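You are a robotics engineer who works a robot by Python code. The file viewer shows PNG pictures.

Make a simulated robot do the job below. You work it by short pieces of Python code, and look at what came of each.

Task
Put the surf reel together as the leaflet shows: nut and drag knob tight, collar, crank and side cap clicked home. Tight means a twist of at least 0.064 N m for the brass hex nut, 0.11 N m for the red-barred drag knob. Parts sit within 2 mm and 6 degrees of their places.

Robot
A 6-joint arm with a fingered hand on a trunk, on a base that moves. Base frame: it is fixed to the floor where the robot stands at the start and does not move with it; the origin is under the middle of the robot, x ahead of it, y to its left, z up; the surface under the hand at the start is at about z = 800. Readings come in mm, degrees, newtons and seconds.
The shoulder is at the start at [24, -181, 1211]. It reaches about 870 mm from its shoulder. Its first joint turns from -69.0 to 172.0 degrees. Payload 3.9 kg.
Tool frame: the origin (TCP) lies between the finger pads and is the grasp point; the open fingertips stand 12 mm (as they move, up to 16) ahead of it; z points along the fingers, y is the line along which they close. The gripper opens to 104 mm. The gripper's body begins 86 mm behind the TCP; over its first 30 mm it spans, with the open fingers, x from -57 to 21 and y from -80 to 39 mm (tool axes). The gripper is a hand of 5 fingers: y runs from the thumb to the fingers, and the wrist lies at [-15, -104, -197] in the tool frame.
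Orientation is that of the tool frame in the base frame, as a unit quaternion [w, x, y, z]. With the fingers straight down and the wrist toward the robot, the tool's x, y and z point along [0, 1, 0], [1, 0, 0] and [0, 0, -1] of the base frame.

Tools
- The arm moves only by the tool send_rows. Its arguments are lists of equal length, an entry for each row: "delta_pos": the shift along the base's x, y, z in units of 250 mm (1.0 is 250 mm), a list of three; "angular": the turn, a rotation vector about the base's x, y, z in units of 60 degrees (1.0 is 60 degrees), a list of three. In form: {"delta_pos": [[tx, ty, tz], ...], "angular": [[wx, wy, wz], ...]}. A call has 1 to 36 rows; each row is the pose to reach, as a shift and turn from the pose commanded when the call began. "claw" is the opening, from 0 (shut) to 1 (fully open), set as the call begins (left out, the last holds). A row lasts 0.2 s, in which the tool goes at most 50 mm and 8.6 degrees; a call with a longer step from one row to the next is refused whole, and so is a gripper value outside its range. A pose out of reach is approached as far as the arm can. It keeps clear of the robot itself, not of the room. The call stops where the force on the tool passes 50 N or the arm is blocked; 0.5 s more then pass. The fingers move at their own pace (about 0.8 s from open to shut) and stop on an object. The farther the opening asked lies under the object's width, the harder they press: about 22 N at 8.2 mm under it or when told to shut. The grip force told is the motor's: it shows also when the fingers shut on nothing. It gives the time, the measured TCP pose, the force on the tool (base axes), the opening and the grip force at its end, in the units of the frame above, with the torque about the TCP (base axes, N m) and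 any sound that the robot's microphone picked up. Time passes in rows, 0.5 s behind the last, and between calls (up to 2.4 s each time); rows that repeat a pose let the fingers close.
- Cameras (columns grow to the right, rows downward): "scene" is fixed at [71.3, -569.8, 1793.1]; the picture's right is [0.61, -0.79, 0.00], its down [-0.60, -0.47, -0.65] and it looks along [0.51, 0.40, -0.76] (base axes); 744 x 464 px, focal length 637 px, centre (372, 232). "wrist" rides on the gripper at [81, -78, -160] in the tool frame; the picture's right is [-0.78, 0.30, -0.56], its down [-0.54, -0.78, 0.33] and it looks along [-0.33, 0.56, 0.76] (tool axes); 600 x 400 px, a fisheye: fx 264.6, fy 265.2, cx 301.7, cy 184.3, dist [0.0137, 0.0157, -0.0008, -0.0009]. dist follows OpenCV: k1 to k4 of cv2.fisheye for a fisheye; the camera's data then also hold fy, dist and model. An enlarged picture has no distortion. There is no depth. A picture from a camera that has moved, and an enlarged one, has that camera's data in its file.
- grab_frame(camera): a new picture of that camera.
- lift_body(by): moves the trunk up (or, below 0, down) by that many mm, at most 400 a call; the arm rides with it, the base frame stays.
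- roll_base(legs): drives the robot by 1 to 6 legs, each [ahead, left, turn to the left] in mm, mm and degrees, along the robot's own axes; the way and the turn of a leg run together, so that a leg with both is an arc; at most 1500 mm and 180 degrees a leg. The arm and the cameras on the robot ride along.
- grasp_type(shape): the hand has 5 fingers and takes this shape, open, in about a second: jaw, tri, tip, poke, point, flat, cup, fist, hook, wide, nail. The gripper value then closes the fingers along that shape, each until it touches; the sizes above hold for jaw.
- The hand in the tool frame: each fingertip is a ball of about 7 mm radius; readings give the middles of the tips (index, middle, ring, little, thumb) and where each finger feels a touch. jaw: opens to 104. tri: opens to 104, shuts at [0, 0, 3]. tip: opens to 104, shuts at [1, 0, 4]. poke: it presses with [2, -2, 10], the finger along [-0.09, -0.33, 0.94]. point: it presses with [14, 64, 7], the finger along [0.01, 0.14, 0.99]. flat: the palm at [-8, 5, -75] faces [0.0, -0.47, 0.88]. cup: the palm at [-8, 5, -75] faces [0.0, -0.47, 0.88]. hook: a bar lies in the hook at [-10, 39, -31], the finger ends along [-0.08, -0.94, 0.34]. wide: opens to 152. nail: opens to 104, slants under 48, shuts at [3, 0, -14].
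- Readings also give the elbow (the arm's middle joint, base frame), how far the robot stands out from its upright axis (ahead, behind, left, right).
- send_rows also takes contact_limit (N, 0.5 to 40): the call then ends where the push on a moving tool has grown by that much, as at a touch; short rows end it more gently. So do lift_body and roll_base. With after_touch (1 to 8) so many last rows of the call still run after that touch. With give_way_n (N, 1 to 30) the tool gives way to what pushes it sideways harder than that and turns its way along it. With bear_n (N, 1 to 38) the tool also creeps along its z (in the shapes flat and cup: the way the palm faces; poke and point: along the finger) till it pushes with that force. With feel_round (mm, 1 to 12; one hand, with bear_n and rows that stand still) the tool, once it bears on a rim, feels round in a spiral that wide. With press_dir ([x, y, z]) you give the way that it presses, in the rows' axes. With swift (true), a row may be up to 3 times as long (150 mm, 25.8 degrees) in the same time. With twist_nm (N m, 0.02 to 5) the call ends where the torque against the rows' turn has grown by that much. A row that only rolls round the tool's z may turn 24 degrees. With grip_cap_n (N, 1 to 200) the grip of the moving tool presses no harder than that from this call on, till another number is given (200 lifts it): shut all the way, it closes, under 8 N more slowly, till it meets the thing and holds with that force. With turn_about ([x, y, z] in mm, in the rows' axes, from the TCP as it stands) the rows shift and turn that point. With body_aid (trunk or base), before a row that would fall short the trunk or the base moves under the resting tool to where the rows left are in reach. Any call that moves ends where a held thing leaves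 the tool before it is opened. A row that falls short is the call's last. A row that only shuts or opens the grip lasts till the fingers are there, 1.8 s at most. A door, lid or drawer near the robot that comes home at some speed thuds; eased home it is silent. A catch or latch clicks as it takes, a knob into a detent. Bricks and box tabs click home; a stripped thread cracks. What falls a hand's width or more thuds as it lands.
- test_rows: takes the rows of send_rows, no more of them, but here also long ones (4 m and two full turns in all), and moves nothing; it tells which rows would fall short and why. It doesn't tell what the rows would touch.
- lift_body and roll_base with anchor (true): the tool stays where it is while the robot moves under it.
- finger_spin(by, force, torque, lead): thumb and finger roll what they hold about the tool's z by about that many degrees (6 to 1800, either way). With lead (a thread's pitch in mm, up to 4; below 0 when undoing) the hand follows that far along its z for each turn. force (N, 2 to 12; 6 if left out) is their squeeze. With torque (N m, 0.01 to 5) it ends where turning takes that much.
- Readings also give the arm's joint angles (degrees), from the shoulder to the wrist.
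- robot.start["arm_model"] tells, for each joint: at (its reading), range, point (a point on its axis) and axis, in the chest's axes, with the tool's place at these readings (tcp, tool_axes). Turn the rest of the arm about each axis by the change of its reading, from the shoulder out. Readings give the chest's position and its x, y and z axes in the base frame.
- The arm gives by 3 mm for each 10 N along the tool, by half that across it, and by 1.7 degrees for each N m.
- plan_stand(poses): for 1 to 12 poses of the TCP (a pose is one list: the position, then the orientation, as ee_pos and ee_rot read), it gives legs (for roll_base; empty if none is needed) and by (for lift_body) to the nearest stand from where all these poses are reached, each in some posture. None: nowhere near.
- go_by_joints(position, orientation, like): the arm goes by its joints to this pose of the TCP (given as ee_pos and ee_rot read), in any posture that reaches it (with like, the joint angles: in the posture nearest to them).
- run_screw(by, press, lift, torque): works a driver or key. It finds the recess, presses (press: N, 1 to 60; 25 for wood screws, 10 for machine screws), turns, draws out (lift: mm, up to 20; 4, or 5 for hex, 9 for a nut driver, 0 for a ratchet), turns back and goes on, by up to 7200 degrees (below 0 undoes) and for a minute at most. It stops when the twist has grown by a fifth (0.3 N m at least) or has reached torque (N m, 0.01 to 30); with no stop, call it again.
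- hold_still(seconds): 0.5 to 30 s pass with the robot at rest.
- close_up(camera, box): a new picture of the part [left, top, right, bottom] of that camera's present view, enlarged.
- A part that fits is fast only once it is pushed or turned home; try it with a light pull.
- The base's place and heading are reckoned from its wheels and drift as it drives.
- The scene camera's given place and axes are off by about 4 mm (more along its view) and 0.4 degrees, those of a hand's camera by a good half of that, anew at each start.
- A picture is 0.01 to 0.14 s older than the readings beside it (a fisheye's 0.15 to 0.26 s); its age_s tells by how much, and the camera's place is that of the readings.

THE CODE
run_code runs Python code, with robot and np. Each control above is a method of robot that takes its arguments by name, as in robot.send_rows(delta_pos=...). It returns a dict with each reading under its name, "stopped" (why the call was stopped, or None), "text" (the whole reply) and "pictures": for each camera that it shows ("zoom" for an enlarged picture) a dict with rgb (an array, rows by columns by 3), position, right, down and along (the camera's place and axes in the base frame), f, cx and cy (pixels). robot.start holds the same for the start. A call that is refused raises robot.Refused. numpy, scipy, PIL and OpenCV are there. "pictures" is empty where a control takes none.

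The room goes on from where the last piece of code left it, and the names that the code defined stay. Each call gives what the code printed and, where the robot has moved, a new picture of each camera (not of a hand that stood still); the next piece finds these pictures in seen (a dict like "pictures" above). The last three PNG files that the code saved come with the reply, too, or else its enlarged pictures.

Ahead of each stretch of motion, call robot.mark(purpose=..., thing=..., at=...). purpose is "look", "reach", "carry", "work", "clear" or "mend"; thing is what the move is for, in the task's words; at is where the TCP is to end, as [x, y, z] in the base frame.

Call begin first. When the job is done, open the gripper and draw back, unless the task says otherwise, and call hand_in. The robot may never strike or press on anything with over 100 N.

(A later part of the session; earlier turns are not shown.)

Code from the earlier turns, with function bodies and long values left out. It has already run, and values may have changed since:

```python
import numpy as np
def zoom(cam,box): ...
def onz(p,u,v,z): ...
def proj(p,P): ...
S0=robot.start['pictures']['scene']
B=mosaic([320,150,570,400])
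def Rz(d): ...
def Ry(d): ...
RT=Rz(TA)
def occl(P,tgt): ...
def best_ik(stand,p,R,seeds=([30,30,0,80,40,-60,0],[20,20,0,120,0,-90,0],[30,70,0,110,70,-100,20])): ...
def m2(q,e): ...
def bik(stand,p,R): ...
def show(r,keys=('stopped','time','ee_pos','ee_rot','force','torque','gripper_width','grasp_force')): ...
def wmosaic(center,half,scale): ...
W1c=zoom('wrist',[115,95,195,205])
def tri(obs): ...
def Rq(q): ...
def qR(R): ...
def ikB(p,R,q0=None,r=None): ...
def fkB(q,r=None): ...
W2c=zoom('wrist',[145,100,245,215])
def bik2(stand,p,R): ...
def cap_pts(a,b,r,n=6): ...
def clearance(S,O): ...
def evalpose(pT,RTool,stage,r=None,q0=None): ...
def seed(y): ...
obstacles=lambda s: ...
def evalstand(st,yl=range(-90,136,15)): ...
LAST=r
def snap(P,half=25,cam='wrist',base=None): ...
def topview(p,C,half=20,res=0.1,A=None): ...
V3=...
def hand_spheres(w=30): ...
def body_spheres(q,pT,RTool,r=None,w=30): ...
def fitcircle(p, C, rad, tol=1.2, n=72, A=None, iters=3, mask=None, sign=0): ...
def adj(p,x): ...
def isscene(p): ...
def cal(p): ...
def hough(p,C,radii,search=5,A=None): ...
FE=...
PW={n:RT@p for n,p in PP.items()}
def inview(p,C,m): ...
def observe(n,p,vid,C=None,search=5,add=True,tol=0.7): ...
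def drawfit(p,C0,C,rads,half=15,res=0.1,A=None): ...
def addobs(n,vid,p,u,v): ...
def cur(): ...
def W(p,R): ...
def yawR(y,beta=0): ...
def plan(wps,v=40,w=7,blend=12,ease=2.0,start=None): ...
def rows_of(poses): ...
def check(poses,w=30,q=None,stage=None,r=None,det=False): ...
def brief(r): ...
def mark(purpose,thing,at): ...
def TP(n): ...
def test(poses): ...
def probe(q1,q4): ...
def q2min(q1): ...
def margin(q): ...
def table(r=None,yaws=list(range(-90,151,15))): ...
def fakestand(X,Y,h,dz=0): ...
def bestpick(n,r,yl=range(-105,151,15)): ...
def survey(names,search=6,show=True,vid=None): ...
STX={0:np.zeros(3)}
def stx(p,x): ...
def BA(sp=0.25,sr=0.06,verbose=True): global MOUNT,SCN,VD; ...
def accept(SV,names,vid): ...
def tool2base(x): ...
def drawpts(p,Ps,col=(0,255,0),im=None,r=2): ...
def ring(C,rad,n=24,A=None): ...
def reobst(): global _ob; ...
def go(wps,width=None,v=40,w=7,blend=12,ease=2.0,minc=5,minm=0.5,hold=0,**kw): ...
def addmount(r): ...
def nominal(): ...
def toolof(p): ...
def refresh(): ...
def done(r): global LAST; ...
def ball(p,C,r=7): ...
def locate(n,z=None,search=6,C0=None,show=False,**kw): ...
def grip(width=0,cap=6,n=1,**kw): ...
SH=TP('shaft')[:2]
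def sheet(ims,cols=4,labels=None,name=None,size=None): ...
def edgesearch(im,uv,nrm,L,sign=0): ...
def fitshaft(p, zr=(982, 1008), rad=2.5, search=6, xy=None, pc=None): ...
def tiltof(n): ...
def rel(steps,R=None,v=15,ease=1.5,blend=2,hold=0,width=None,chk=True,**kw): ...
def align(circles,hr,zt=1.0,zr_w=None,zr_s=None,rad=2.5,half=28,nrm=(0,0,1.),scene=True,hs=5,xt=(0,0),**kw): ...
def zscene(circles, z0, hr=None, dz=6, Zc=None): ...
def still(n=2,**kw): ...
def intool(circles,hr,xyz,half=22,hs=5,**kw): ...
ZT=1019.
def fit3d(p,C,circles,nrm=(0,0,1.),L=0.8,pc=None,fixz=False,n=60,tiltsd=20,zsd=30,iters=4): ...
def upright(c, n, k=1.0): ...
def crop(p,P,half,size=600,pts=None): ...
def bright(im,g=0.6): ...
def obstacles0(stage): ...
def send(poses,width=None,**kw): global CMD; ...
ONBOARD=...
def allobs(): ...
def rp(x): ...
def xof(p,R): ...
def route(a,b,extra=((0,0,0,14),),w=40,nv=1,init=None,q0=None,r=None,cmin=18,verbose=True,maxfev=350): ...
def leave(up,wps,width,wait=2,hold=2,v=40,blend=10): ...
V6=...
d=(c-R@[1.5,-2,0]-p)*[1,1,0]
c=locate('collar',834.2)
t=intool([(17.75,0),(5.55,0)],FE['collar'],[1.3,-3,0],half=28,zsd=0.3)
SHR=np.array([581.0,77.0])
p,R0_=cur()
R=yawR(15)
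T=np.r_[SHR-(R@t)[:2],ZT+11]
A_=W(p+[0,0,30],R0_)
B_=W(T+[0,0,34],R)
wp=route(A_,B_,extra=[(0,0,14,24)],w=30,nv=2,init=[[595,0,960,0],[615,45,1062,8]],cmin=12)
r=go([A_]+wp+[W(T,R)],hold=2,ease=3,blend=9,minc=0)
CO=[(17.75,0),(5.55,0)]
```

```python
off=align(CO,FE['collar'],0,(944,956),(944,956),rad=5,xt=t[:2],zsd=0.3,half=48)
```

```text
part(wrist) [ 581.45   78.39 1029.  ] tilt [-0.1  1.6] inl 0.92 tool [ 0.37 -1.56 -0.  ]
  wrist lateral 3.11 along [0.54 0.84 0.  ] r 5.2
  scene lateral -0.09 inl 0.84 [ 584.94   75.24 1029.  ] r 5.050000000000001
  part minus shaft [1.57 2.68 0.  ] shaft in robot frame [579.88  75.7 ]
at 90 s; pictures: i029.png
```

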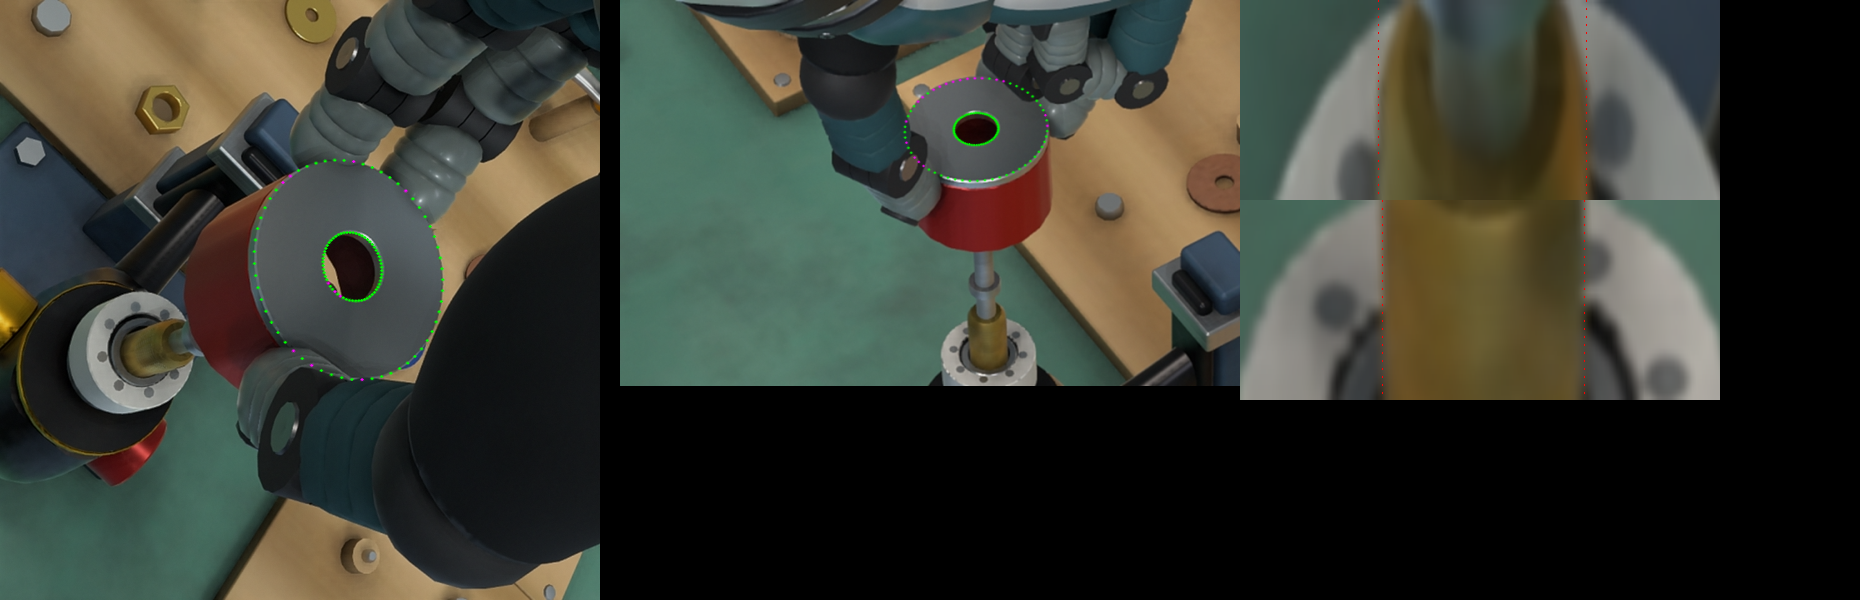

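```python
p,R=cur()
r=rel([-off+[0,0,-2],-off+[0,0,-8],-off+[0,0,980-p[2]]],v=9,hold=2,contact_limit=4)
off=align(CO,FE['collar'],0,(984,998),(984,998),xt=t[:2],zsd=0.3,half=45)
```

```text
t 92.3 stop: None | T [582.5  75.7 981.2] yaw 15.0 tilt [-0.1  0.2] F [ 1.2 -0.5 -0.5] M [0.0, 0.0, 0.0] w 28.5 g 9.9 idx [ 9.  20.2  3.7] thb [ -0.2 -24.1   3. ]
    mean force : [-0.42, 0.06, -0.13]
    touch : [[5.8, 15.6, 3.9], [-7.8, 15.7, 3.2], None, None, [-1.0, -17.9, 2.4]]
    joints allow a turn about the tool's z of : [30.0, -120.0]
    meas-CMD [-1.1  0.7  0.1] meas-target [ 1.  -0.1  1.2]
part(wrist) [581.62  76.73 981.22] tilt [0.  1.9] inl 0.88 tool [ 0.44 -1.52 -0.  ]
  wrist lateral 0.50 along [0.53 0.85 0.  ] r 2.5500000000000003
  scene lateral -0.49 inl 0.79 [584.18  72.9  981.22] r 2.5
  part minus shaft [0.66 0.18 0.  ] shaft in robot frame [580.96  76.55]
at 92 s; pictures: scene, wrist, i030.png
```

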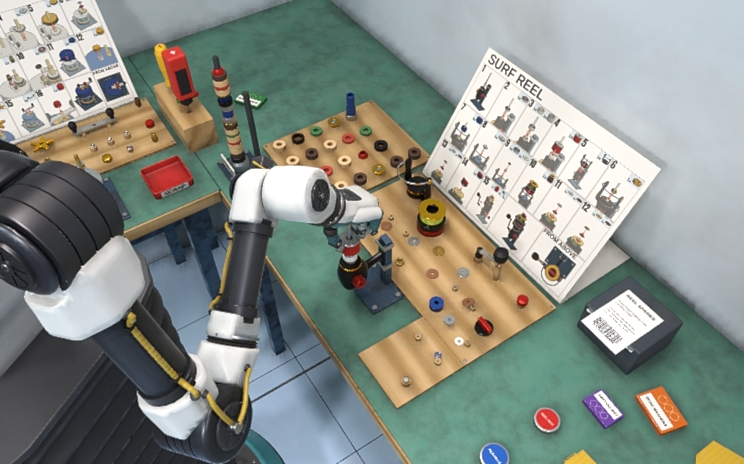

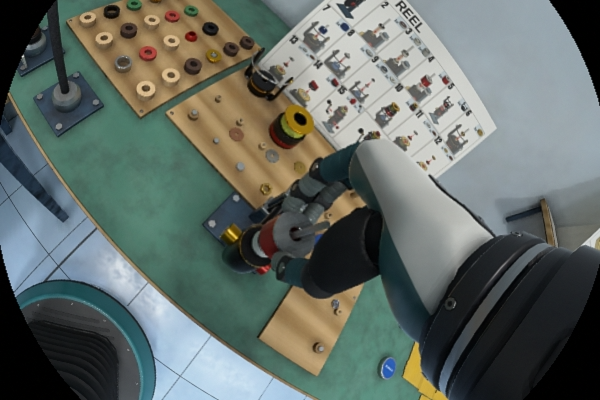

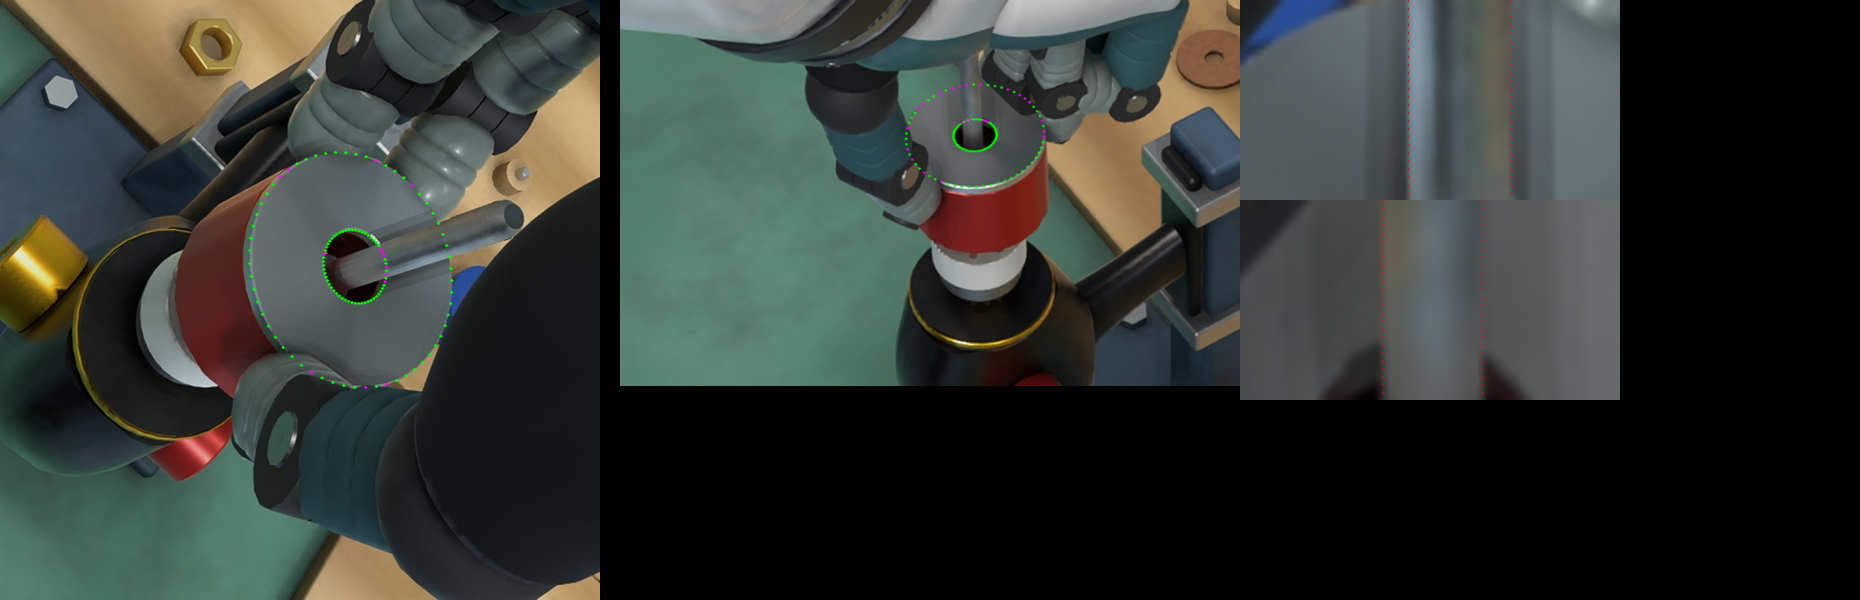

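```python
d,R=upright(RT.T@align.cw,RT.T@align.nw,0.5);d=d-off*0.8;p,_=cur()
r=rel([d+[0,0,-3],d+[0,0,943-p[2]]],R=R,v=4,ease=1,contact_limit=5)
refresh();C=np.r_[PW['shaft'][:2],935]
Zf=snap(tool2base([0,0,15]),38);Zc=snap(C,30,'scene')
sheet([crop(Zc,C,32,600),Zf['rgb']],2)
```

```text
t 94.1 stop: stopped in row 6: the force on the tool changed by as much as was asked; the commanded pose now lies on the row's line, as far along as the tool got | T [582.5  76.8 968.7] yaw 15.0 tilt [-0.2  1.4] F [ 0.7 -0.1  2.1] M [-0.04, -0.02, -0.02] w 27.8 g 9.6 idx [ 8.4 19.4  3.6] thb [ -1.4 -23.8   2.5]
    touch : [[5.4, 14.6, 4.6], [-6.3, 16.4, 3.4], None, None, [-0.2, -18.1, 2.6]]
    joints allow a turn about the tool's z of : [20.0, -120.0]
    stopped in row 6 : the force on the tool changed by as much as was asked; the commanded pose now lies on the row's line, as far along as the tool got
at 94 s; pictures: scene, wrist, i031.png
```

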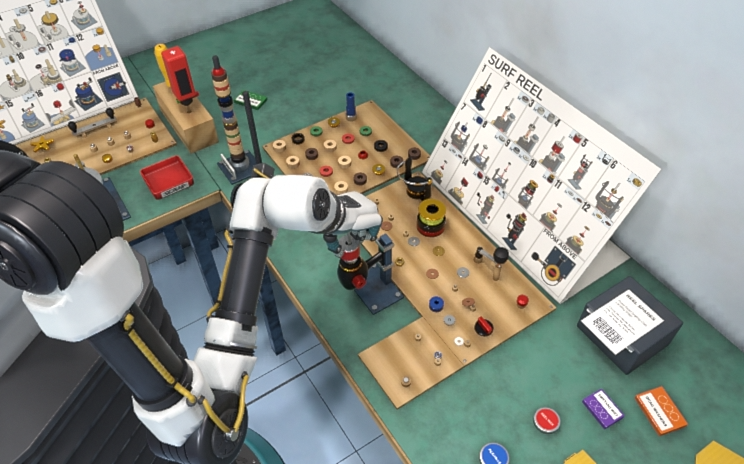

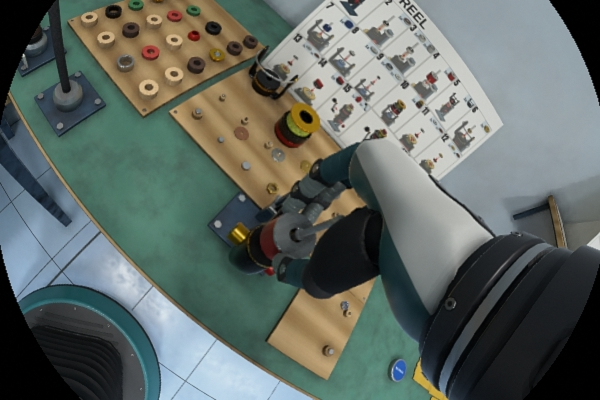

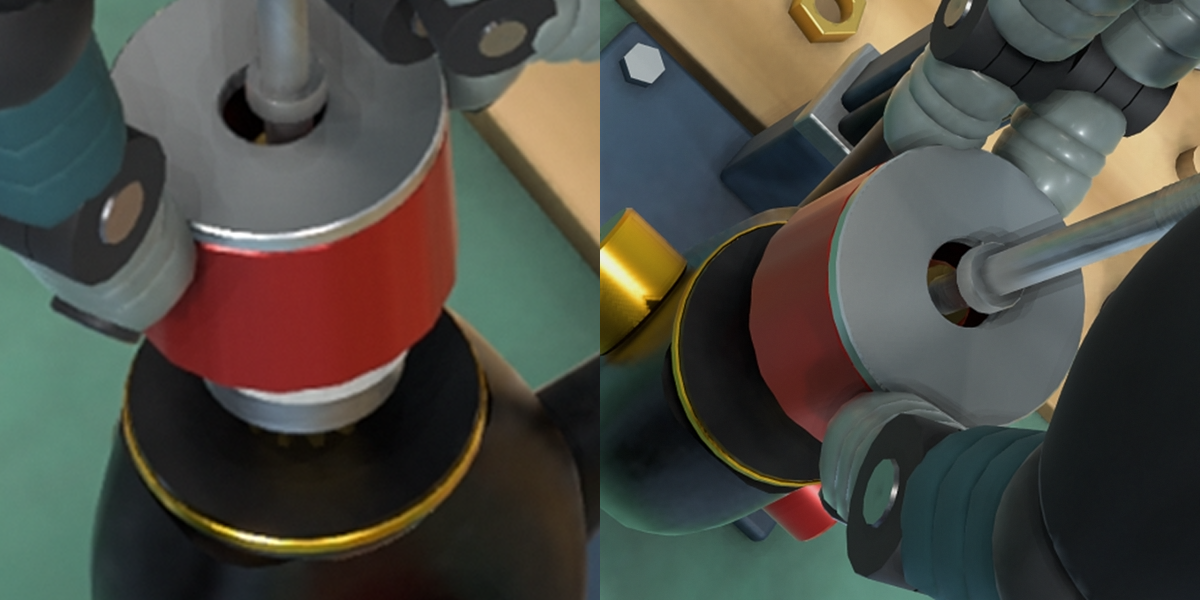

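```python
off=align(CO,FE['collar'],0,(976,992),(976,990),xt=t[:2],zsd=0.3,half=42)
```

```text
part(wrist) [579.06  77.15 968.61] tilt [-0.9  1.4] inl 0.81 tool [-0.16 -2.17 -0.02]
  wrist lateral 0.48 along [0.5  0.86 0.  ] r 2.5500000000000003
  scene lateral 1.69 inl 0.75 [582.12  73.57 968.61] r 2.5
  part minus shaft [-1.23  1.27  0.  ] shaft in robot frame [580.29  75.88]
at 94 s; pictures: i032.png
```

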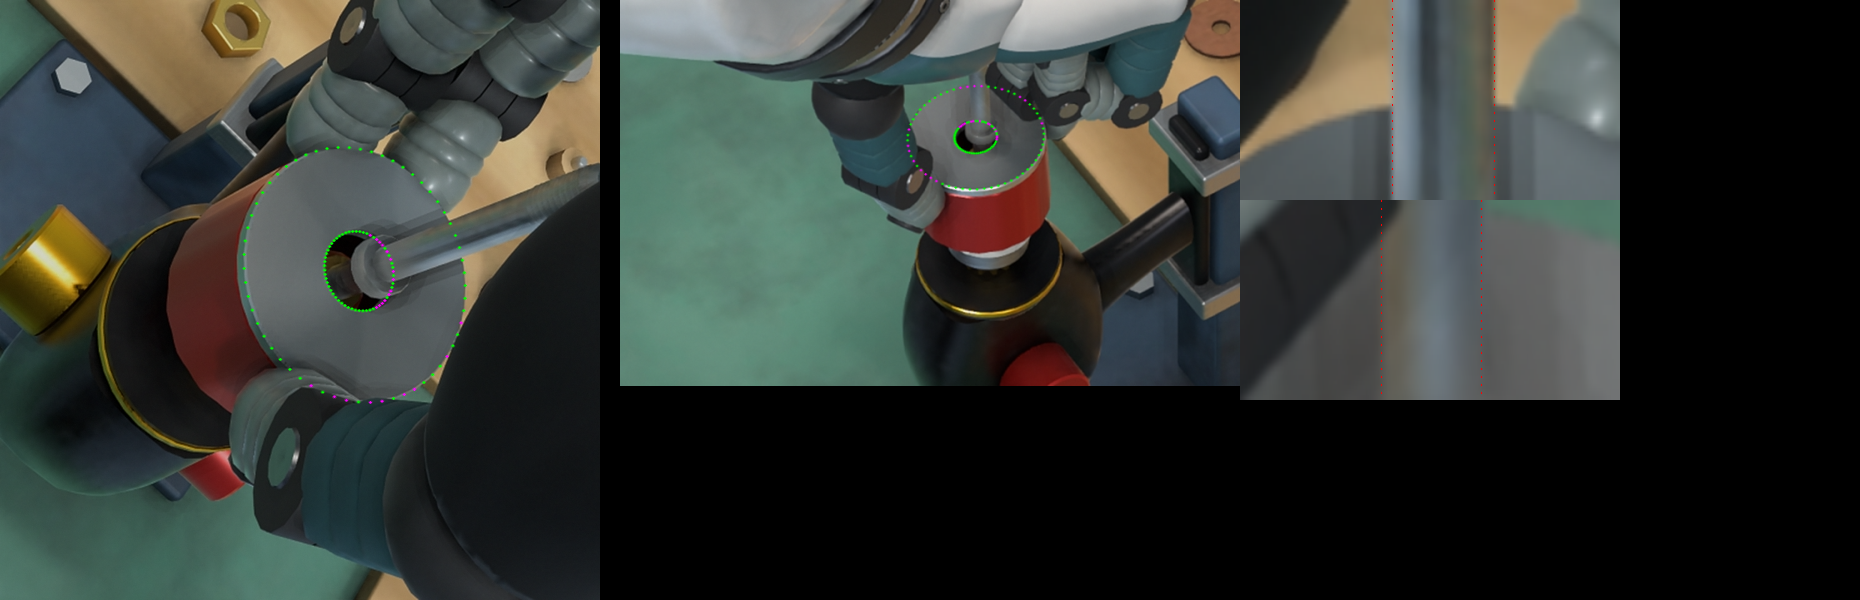

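```python
p,_=cur();d=np.array([1.2,-1.1,0])
r=rel([d*0.5+[0,0,1],d+[0,0,0.5],d+[0,0,-3],d+[0,0,943-p[2]]],v=3,ease=1,blend=0.5,contact_limit=6)
refresh();C=np.r_[PW['shaft'][:2],935]
Zf=snap(tool2base([0,0,15]),38);Zc=snap(C,30,'scene')
sheet([crop(Zc,C,32,600),Zf['rgb']],2)
```

```text
t 97.3 stop: stopped in row 11: the force on the tool changed by as much as was asked; the commanded pose now lies on the row's line, as far along as the tool got | T [583.   74.3 945.7] yaw 15.1 tilt [0.  1.5] F [-2.6  2.3  0.8] M [0.0, 0.04, 0.03] w 25.7 g 10.2 idx [ 9.  18.9  3.4] thb [  0.1 -24.7   2.2]
    touch : [[5.6, 15.9, 3.6], [-6.1, 16.1, 3.3], None, None, [-0.1, -17.9, 3.7]]
    joints allow a turn about the tool's z of : [30.0, -120.0]
    heard : snap
    stopped in row 11 : the force on the tool changed by as much as was asked; the commanded pose now lies on the row's line, as far along as the tool got
at 97 s; pictures: scene, wrist, i033.png
```

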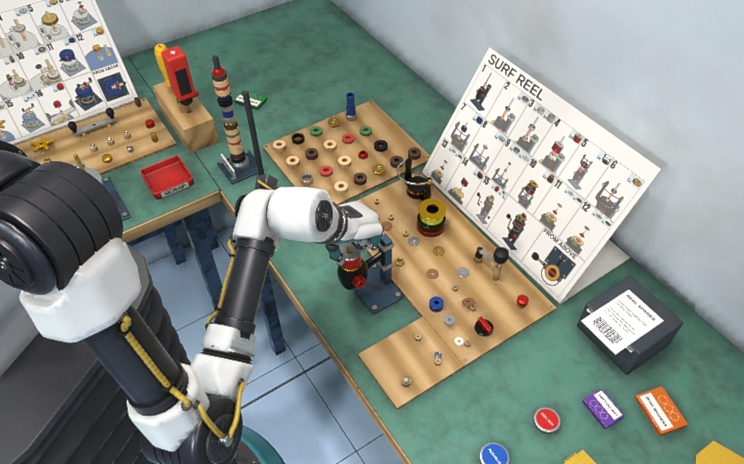

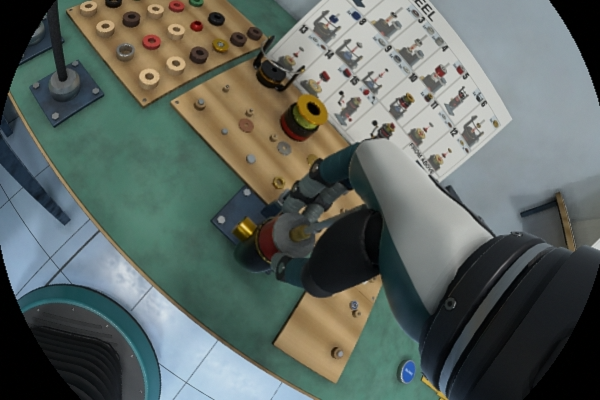

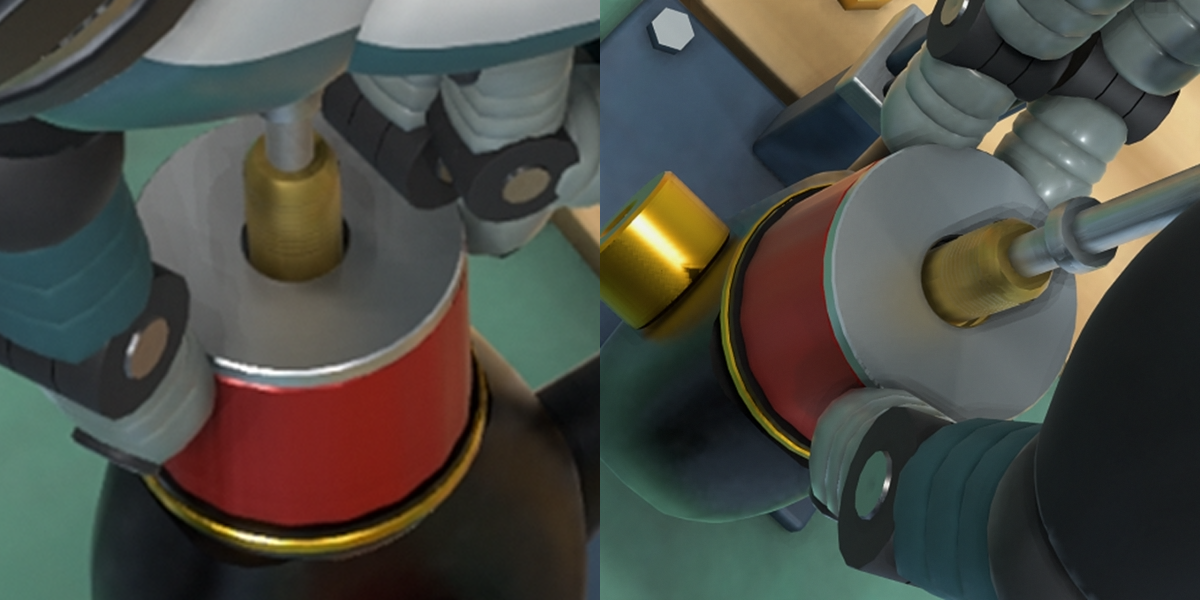

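```python
mark('work','red collar',cur()[0]+[0,0,2])
r=rel([[-0.6,0.5,1],[-0.6,0.5,3]],v=1.5,ease=0.5,contact_limit=4)
refresh();z,o=zscene(CO,946)
RO=TP('rotor');G=np.r_[RO[:2],873]
print(RT.T@np.r_[LAST['robot x, y, heading'][:2],0],LAST['robot x, y, heading'])
for beta in (0,10,15,20):
    print('beta',beta)
    for yaw in (90,100,110,120):
        R=Rz(yaw-90)@yawR(90,beta)
        print('   place yaw',yaw,[(round(x[0]),round(x[2][1])) for x in (evalpose(np.r_[SH,z],R,0,None,seed(yaw)) for z in (1095,1060,1020,992))])
    for dX,dY in ((50,0),(70,0),(90,0),(110,0),(60,40),(80,55)):
        x=evalpose(G,yawR(90,beta),4,fakestand(102+dX,118+dY,34.7),seed(90));print('   pick',dX,dY,round(x[0]),round(x[1]),'q4',round(x[2][3]),end=';')
    print()
```

```text
t 98.0 stop: None | T [582.8  75.5 945.9] yaw 15.1 tilt [-0.1  1.3] F [ 0.7  2.3 -2.3] M [0.0, 0.0, -0.01] w 25.6 g 10.2 idx [ 8.7 20.4  4.2] thb [ -1.  -23.3   3.4]
    touch : [[5.9, 16.0, 4.1], [-7.7, 15.5, 2.9], None, None, [-0.4, -18.7, 3.2]]
    joints allow a turn about the tool's z of : [30.0, -120.0]
    meas-CMD [ 0.4  0.8 -2.8] meas-target [ 0.7 -1.3 -2.5]
height 945.37 lateral [-0.15  0.08] tilt [-3.9  1.9] inl 0.70
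[102.20504549 117.72416352   0.        ] [135.1, 77.8, 15.6]
beta 0
   place yaw 90 [(-99, 92), (18, 79), (21, 66), (23, 59)]
   place yaw 100 [(21, 75), (22, 68), (25, 61), (27, 55)]
   place yaw 110 [(25, 65), (26, 61), (29, 55), (29, 51)]
   place yaw 120 [(19, 58), (19, 55), (20, 50), (19, 47)]
   pick 50 0 -99 -99 q4 13;   pick 70 0 -99 -99 q4 -3;   pick 90 0 31 72 q4 37;   pick 110 0 28 44 q4 51;   pick 60 40 -99 -99 q4 21;   pick 80 55 35 67 q4 40;
beta 10
   place yaw 90 [(-99, 69), (-99, 70), (14, 78), (17, 63)]
   place yaw 100 [(-99, 106), (-99, 102), (17, 73), (20, 63)]
   place yaw 110 [(18, 99), (19, 79), (21, 67), (24, 60)]
   place yaw 120 [(22, 75), (23, 69), (25, 61), (28, 56)]
   pick 50 0 27 71 q4 29;   pick 70 0 29 38 q4 47;   pick 90 0 27 22 q4 57;   pick 110 0 25 11 q4 65;   pick 60 40 33 40 q4 48;   pick 80 55 32 21 q4 60;
beta 15
   place yaw 90 [(-99, 72), (-99, 72), (-99, 88), (14, 64)]
   place yaw 100 [(-99, 82), (-99, 69), (-99, 88), (17, 67)]
   place yaw 110 [(-99, 107), (-99, 103), (18, 76), (21, 65)]
   place yaw 120 [(20, 101), (20, 81), (22, 68), (25, 61)]
   pick 50 0 29 37 q4 44;   pick 70 0 27 18 q4 55;   pick 90 0 25 5 q4 63;   pick 110 0 23 -4 q4 70;   pick 60 40 31 20 q4 56;   pick 80 55 31 5 q4 66;
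beta 20
   place yaw 90 [(-99, 73), (-99, 74), (-99, 69), (12, 63)]
   place yaw 100 [(-99, 72), (-99, 71), (-99, 67), (15, 70)]
   place yaw 110 [(-99, 93), (-99, 96), (-99, 99), (18, 71)]
   place yaw 120 [(-99, 110), (-99, 115), (19, 79), (22, 68)]
   pick 50 0 27 19 q4 52;   pick 70 0 25 5 q4 61;   pick 90 0 23 -6 q4 68;   pick 110 0 21 -15 q4 74;   pick 60 40 29 6 q4 62;   pick 80 55 29 -6 q4 71;
at 98 s; pictures: scene, wrist, 391_zoom.png
```

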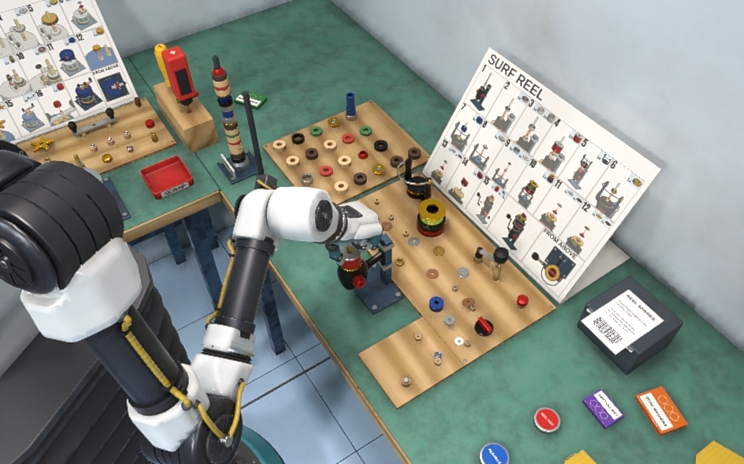

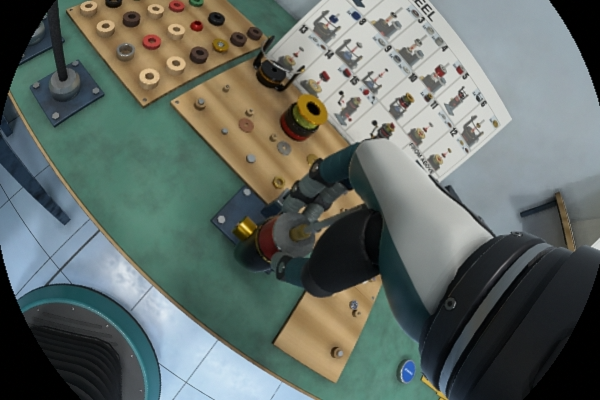

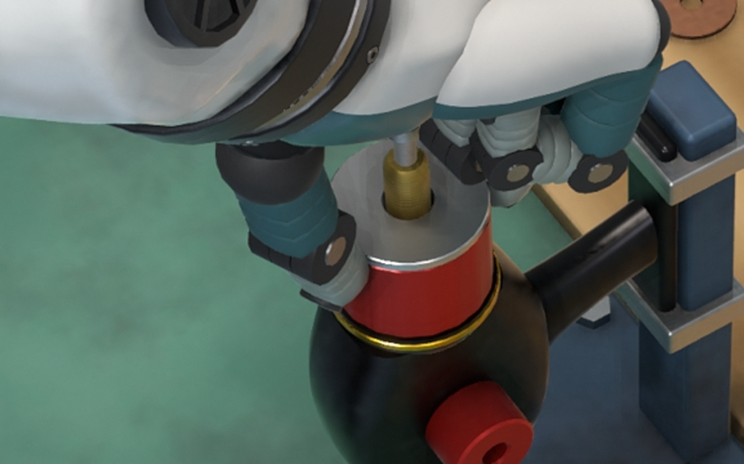

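```python
print('leaflet foot',RT.T@onz(cal(B),612,134,801),RT.T@onz(cal(B),1441,922,801))
X,e=tri([(cal(S0),489,47),(stx(cal(W1c),STX[0]),*proj(W1c,onz(S0,489,47,1050))[0])]);
p,R=cur();ONBOARD.pop('collar',None)
A_=W(p+[0,0,98],R);B_=W([735,180,1010],yawR(90))
wp=route(A_,B_,w=54,nv=1,init=[[680,130,1050,45]])
mark('clear','red collar',B_[0])
r=leave(A_,wp,56,hold=0)
r=done(robot.grasp_type(shape='tip'))
q=np.array(LAST['joint angles']);p,R=cur()
for s in (0,.5,1):
    d=np.array([88,40,0])*s;S=body_spheres(q,p,R,w=104);S[:,:3]+=d;print(s,clearance(S,obstacles(4)))
```

```text
leaflet foot [888.09401006 278.00041486 801.        ] [ 901.22079222 -143.48590765  801.        ]
route [[638.0, 135.0, 1052.0, 42.0]] len 319 pen 6 margin 10 clear 18 q2max 27
check: rows 5 margin 10 clearance -10 ('shaft', 14) step 7 q [ -5.  21.   0. 134.   6. -94.  31.]
check: rows 13 margin 8 clearance 51 ('shaft', 21) step 9 q [ 38.  23.   0.  77.  52. -95. -52.]
t 103.3 stop: None | T [ 734.1  178.8 1011.2] yaw 90.1 tilt [0.1 0.4] F [ 0.2 -0.3 -0.3] M [-0.05, 0.01, 0.04] w 55.8 g 0.1 idx [ 9.1 34.8  4. ] thb [  0.4 -35.8   2.9]
    joints allow a turn about the tool's z of : [190.0, -40.0]
    meas-CMD [-0.9  0.1 -1.3] meas-target [-0.9 -1.2  1.2]
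t 104.2 stop: None | T [ 734.1  178.6 1011.1] yaw 90.1 tilt [0.1 0.4] F [-0.1 -0.6 -0.2] M [-0.01, -0.02, -0.03] w 97.4 g 0.0 idx [ 0.  57.7  4.3] thb [  0.1 -59.1   1.3]
0 (np.float64(88.64174641136964), 'shaft', 36)
0.5 (np.float64(79.05363255866177), 'shaft', 36)
1 (np.float64(55.41428470754218), 'shaft', 33)
at 104 s; pictures: scene, wrist
```

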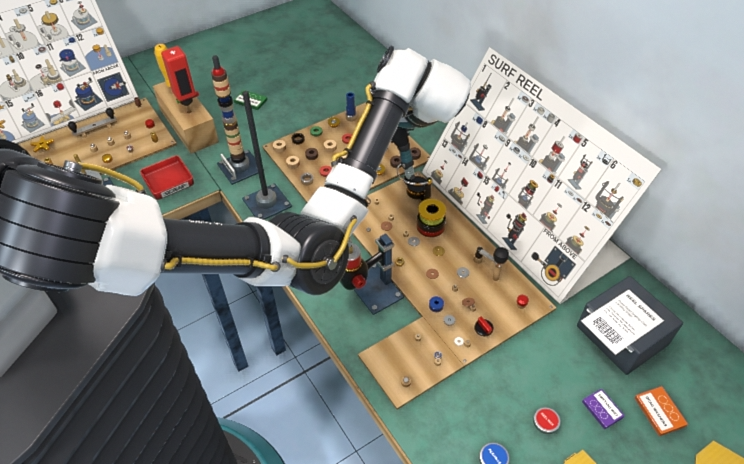

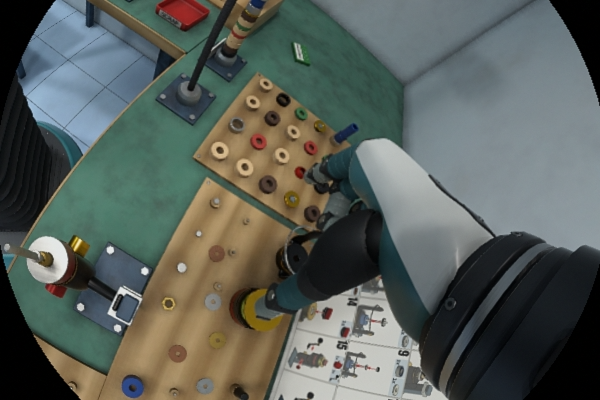

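```python
SV=survey(['w1','w2','w3','w4','w5','blue'],6)
accept(SV,[n for n in SV if SV[n][3]>0.7],'v7')
Zn=snap(RT@[704,94,813],16);V7n=Zn
Zs=snap(PW['shaft'],25);sheet([Zn['rgb'],drawpts(Zs,[PW['shaft']])],2)
mark('reach','rotor',[822,219,1011])
r=done(robot.roll_base(legs=[[95,-17,0]]));CMD=cur()[0];print(r['robot x, y, heading'])
```

```text
w1 shift [-3.01  0.97  0.  ] r 12.05 inl 0.88
w2 shift [-3.08  0.84  0.  ] r 11.80 inl 0.99
w3 shift [-3.09  0.77  0.  ] r 11.87 inl 0.86
w4 shift [-2.95  0.69  0.  ] r 11.99 inl 0.83
w5 shift [-3.1   0.91  0.  ] r 11.91 inl 0.94
blue shift [-3.18  0.55  0.  ] r 4.77 inl 0.88
t 110.0 stop: None | T [ 820.9  219.1 1011.1] yaw 90.2 tilt [0.1 0.4] F [-0.1 -0.8  0.6] M [0.03, 0.02, 0.01] w 96.8 g 0.0 idx [ 0.  57.7  4.3] thb [  0.1 -59.1   1.3]
[223.8, 83.6, 15.6]
at 110 s; pictures: scene, wrist, i034.png, i035.png
```

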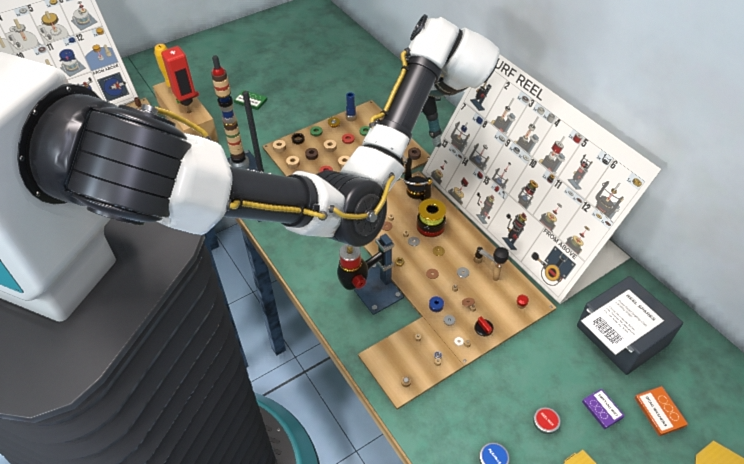

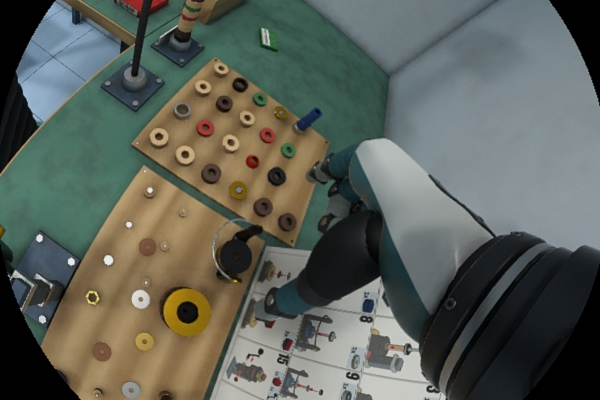

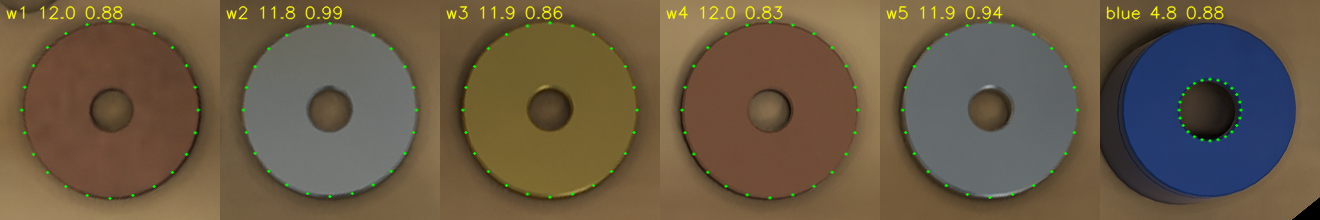

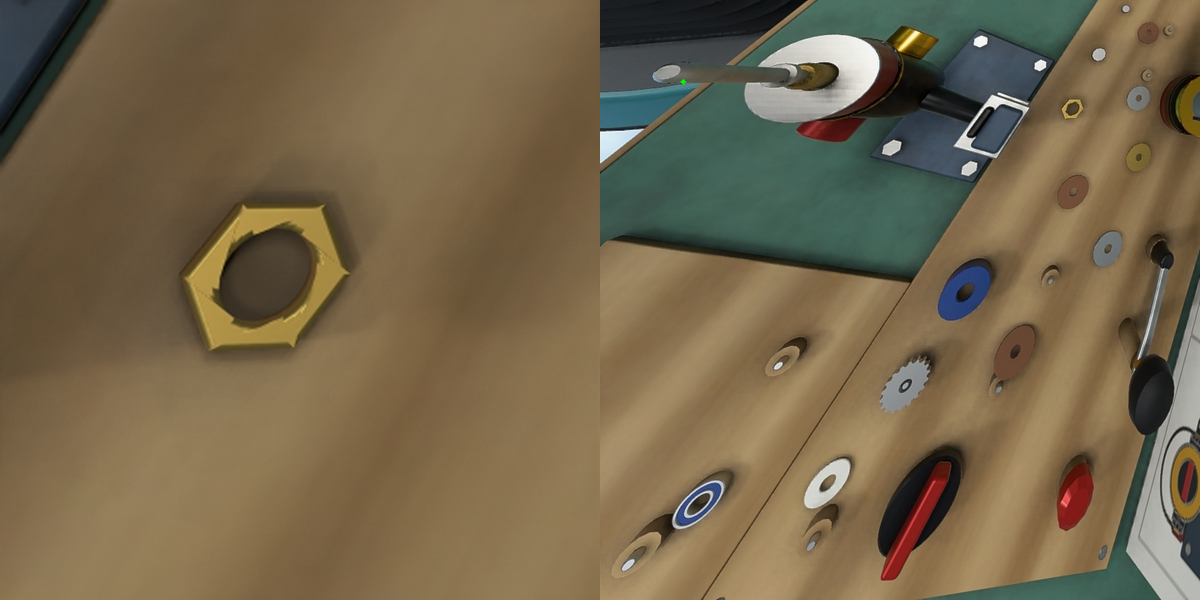

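```python
addobs('shaft','v7',Zs,66.5,73.5);BA(0.7,0.1);SH=TP('shaft')[:2];reobst()
SV=survey(['w1','w2','w3','spool','rotor'],7)
refresh();Zr=snap(RT@[838,232,855],58)
Zr2=snap(RT@[838,232,850],50,'scene')
sheet([bright(Zr['rgb']),bright(Zr2['rgb'])],2)
```

```text
mount [-0.17  1.7  -0.87  0.11 -0.04 -0.38] +- [1.66 1.47 2.05 0.14 0.1  0.16]
scene [ 5.26  2.84  1.46 -0.31 -0.79 -0.  ] stands {0: array([ 1.56, -1.87,  0.14])}
{'v3': [-0.11, -0.11, 0.56, 0.07, 0.0, -0.01], 'v4': [0.44, -0.29, -1.8, 0.0, 0.04, 0.01], 'v7': [0.07, 0.33, 0.31, -0.0, 0.01, -0.0]}
bear [694.5 248.4 821.2] [1.1 1.2 3. ] [0.06, 0.05, 0.06, 0.06, 0.07]
blue [700.  -27.6 820.5] [1.5 1.4 2.8] [0.12, 0.0, 0.09, 0.12, 0.12, 0.06]
clutch [695.5 142.5 817.9] [1.2 1.2 2.9] [0.07, 0.03, 0.02]
collar [577.2 -75.7 834.4] [1.6 1.6 2.9] [0.1, 0.06]
rotor [839.  229.6 832.3] [1.3 1.2 3. ] [0.3, 0.15, 0.04]
shaft [ 581.6   72.2 1018.8] [1.2 1.4 2.7] [0.11, 0.06, 0.02, 0.06, 0.04]
sleeve [691.7 179.  818.1] [1.2 1.2 2.9] [0.08, 0.05, 0.04, 0.05, 0.01]
spool [805.5 134.4 860.5] [1.3 1.2 2.8] [0.14, 0.12, 0.07, 0.02]
w1 [730.7 184.2 809.3] [1.2 1.2 2.9] [0.21, 0.11, 0.09, 0.18, 0.06, 0.05]
w2 [754.1 120.7 809. ] [1.3 1.2 2.9] [0.02, 0.08, 0.1, 0.12, 0.14, 0.01]
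w3 [780.8  74.  808.8] [1.4 1.3 2.9] [0.08, 0.07, 0.07, 0.05]
w4 [738.   35.8 808.6] [1.4 1.3 2.9] [0.25, 0.09, 0.2, 0.08]
w5 [788.9   6.3 809. ] [1.5 1.4 2.9] [0.14, 0.13, 0.08, 0.11]
white [ 689.7 -109.   809. ] [1.7 1.6 2.9] [0.08, 0.03, 0.14, 0.05]
w1 shift [0.13 0.16 0.  ] r 11.83 inl 0.97
w2 shift [0.12 0.35 0.  ] r 11.67 inl 1.00
w3 shift [0.1  0.31 0.  ] r 11.67 inl 0.97
spool shift [-0.12  0.41  0.  ] r 12.68 inl 0.97
rotor shift [-1.57 -2.48  0.  ] r 5.54 inl 0.40
at 114 s; pictures: i036.png, i037.png
```

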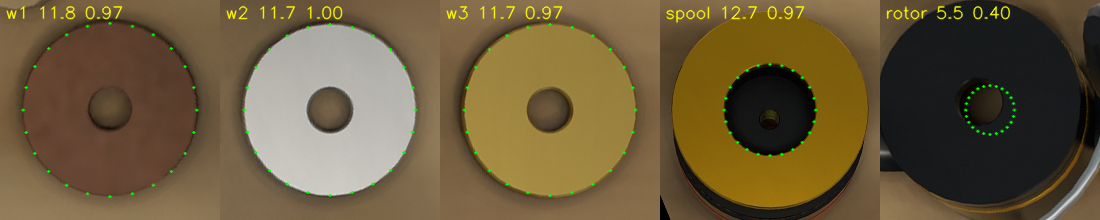

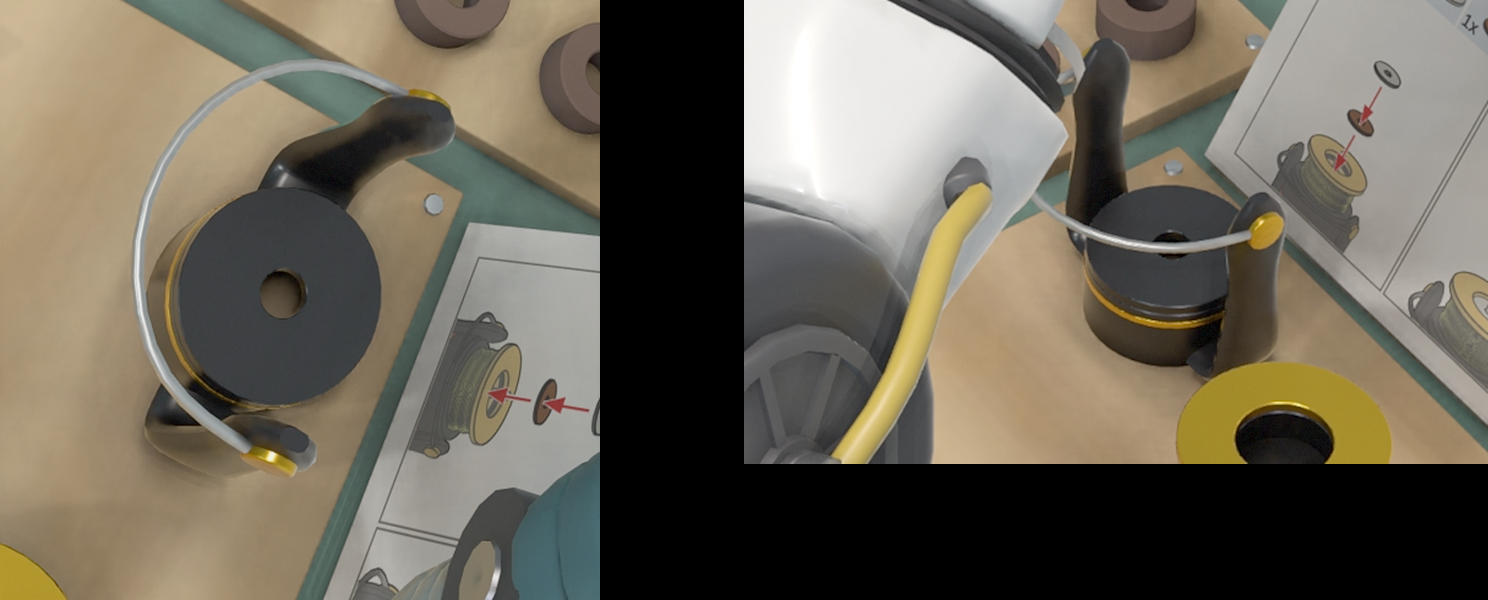

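```python
def old(p): return stx(cal(p),STX[0])
Xr,e=tri([(cal(Zr),267,464.5),(cal(Zr2),1266.5-744,231.5),(old(W2c),312,188),(old(V3[2]),386,239)]);print('right',RT.T@Xr,e)
Xl,e=tri([(cal(Zr),430,98),(old(W2c),92,50),(old(V3[2]),264,41)]);print('left',RT.T@Xl,e)
c,n,inl,o=fit3d(Zr,PW['rotor'],[(5.4,0),(22,0)],zsd=0.3,L=1.5);print(RT.T@c,tiltof(n),inl,fit3d.scale)
print('bail front',RT.T@onz(cal(Zr),158,180,868))
sheet([bright(o),bright(topview(cal(Zr),RT@[839,230,869],52,0.15))],2)
```

```text
right [840.27704596 190.55341684 870.64614842] [0.71, 0.97, 2.22, 0.79]
left [837.85350893 268.90902456 873.38642975] [0.25, 0.66, 0.46]
[839.32553936 229.69260389 832.31382903] [-0.2  0.9] 0.6583333333333333 1.0560365821655506
bail front [796.51083051 227.85183724 868.        ]
at 114 s; pictures: i038.png
```

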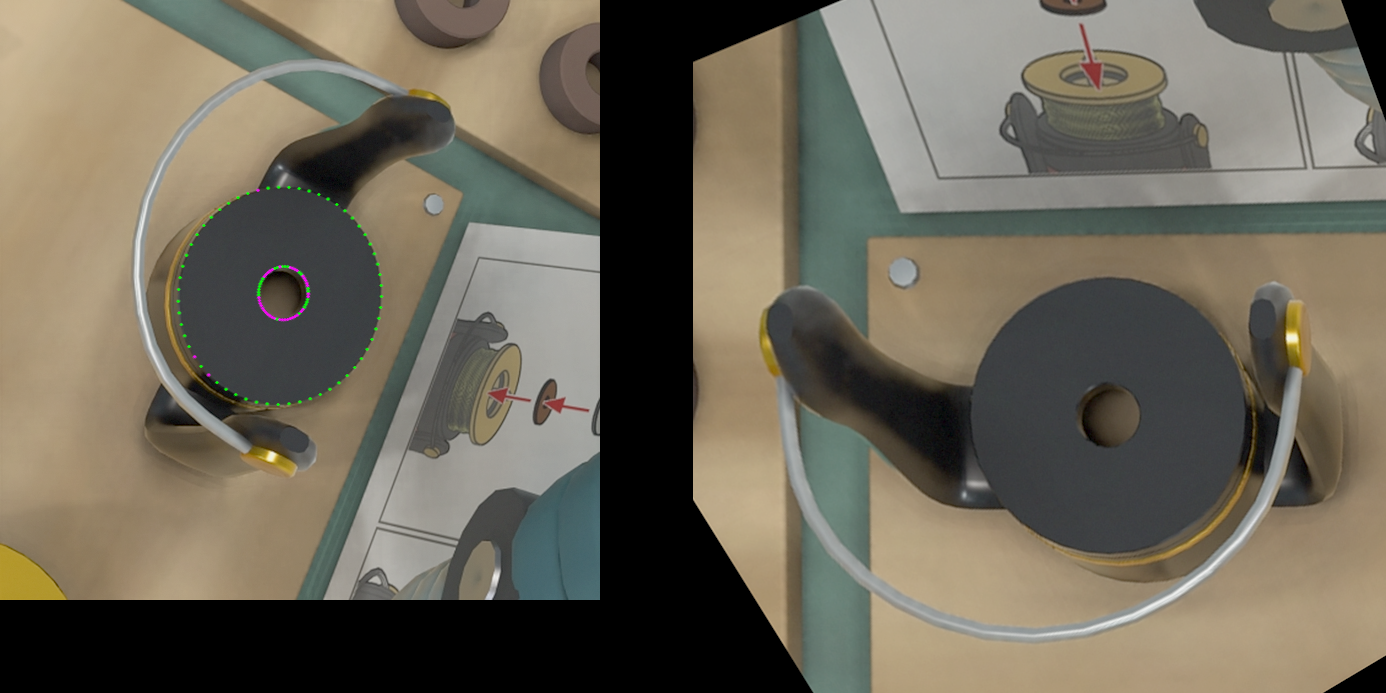

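```python
G=np.array([839.8,230.4,874.3]);R=yawR(90)
mark('reach','rotor',G)
r=go([W(G+[0,0,70],R),W(G+[0,0,22],R)],width=98,v=30,ease=2.5,hold=2)
FE['rotor']=(23.25,5.4);ROC=[(23.25,0),(5.4,0)]
c=locate('rotor',832,search=4,show=True);p,R=cur();print(p,R.T@(c-p))
```

```text
check: rows 9 margin 20 clearance 53 ('shaft', 33) step 7 q [ 43.  18.   0.  50.  48. -79. -69.]
t 116.2 stop: None | T [841.2 229.8 895.4] yaw 90.3 tilt [-0.1  0.3] F [-0.4 -0.   0.4] M [0.04, -0.02, 0.02] w 95.0 g 0.1 idx [-0.4 55.   2.5] thb [ -0.7 -57.    2. ]
    mean force : [-0.32, -0.48, -0.26]
    joints allow a turn about the tool's z of : [160.0, -10.0]
    meas-CMD [ 1.1  0.4 -0.6] meas-target [ 1.4 -0.6 -0.9]
rotor at [838.35 230.86 832.  ] shift [-0.64  1.23  0.  ] r 23.29 inl 0.85
[838.50986326 232.07145822 896.64956463] [ 4.91718064e-02 -1.42514370e+00  6.46454059e+01]
at 116 s; pictures: scene, wrist, i039.png
```

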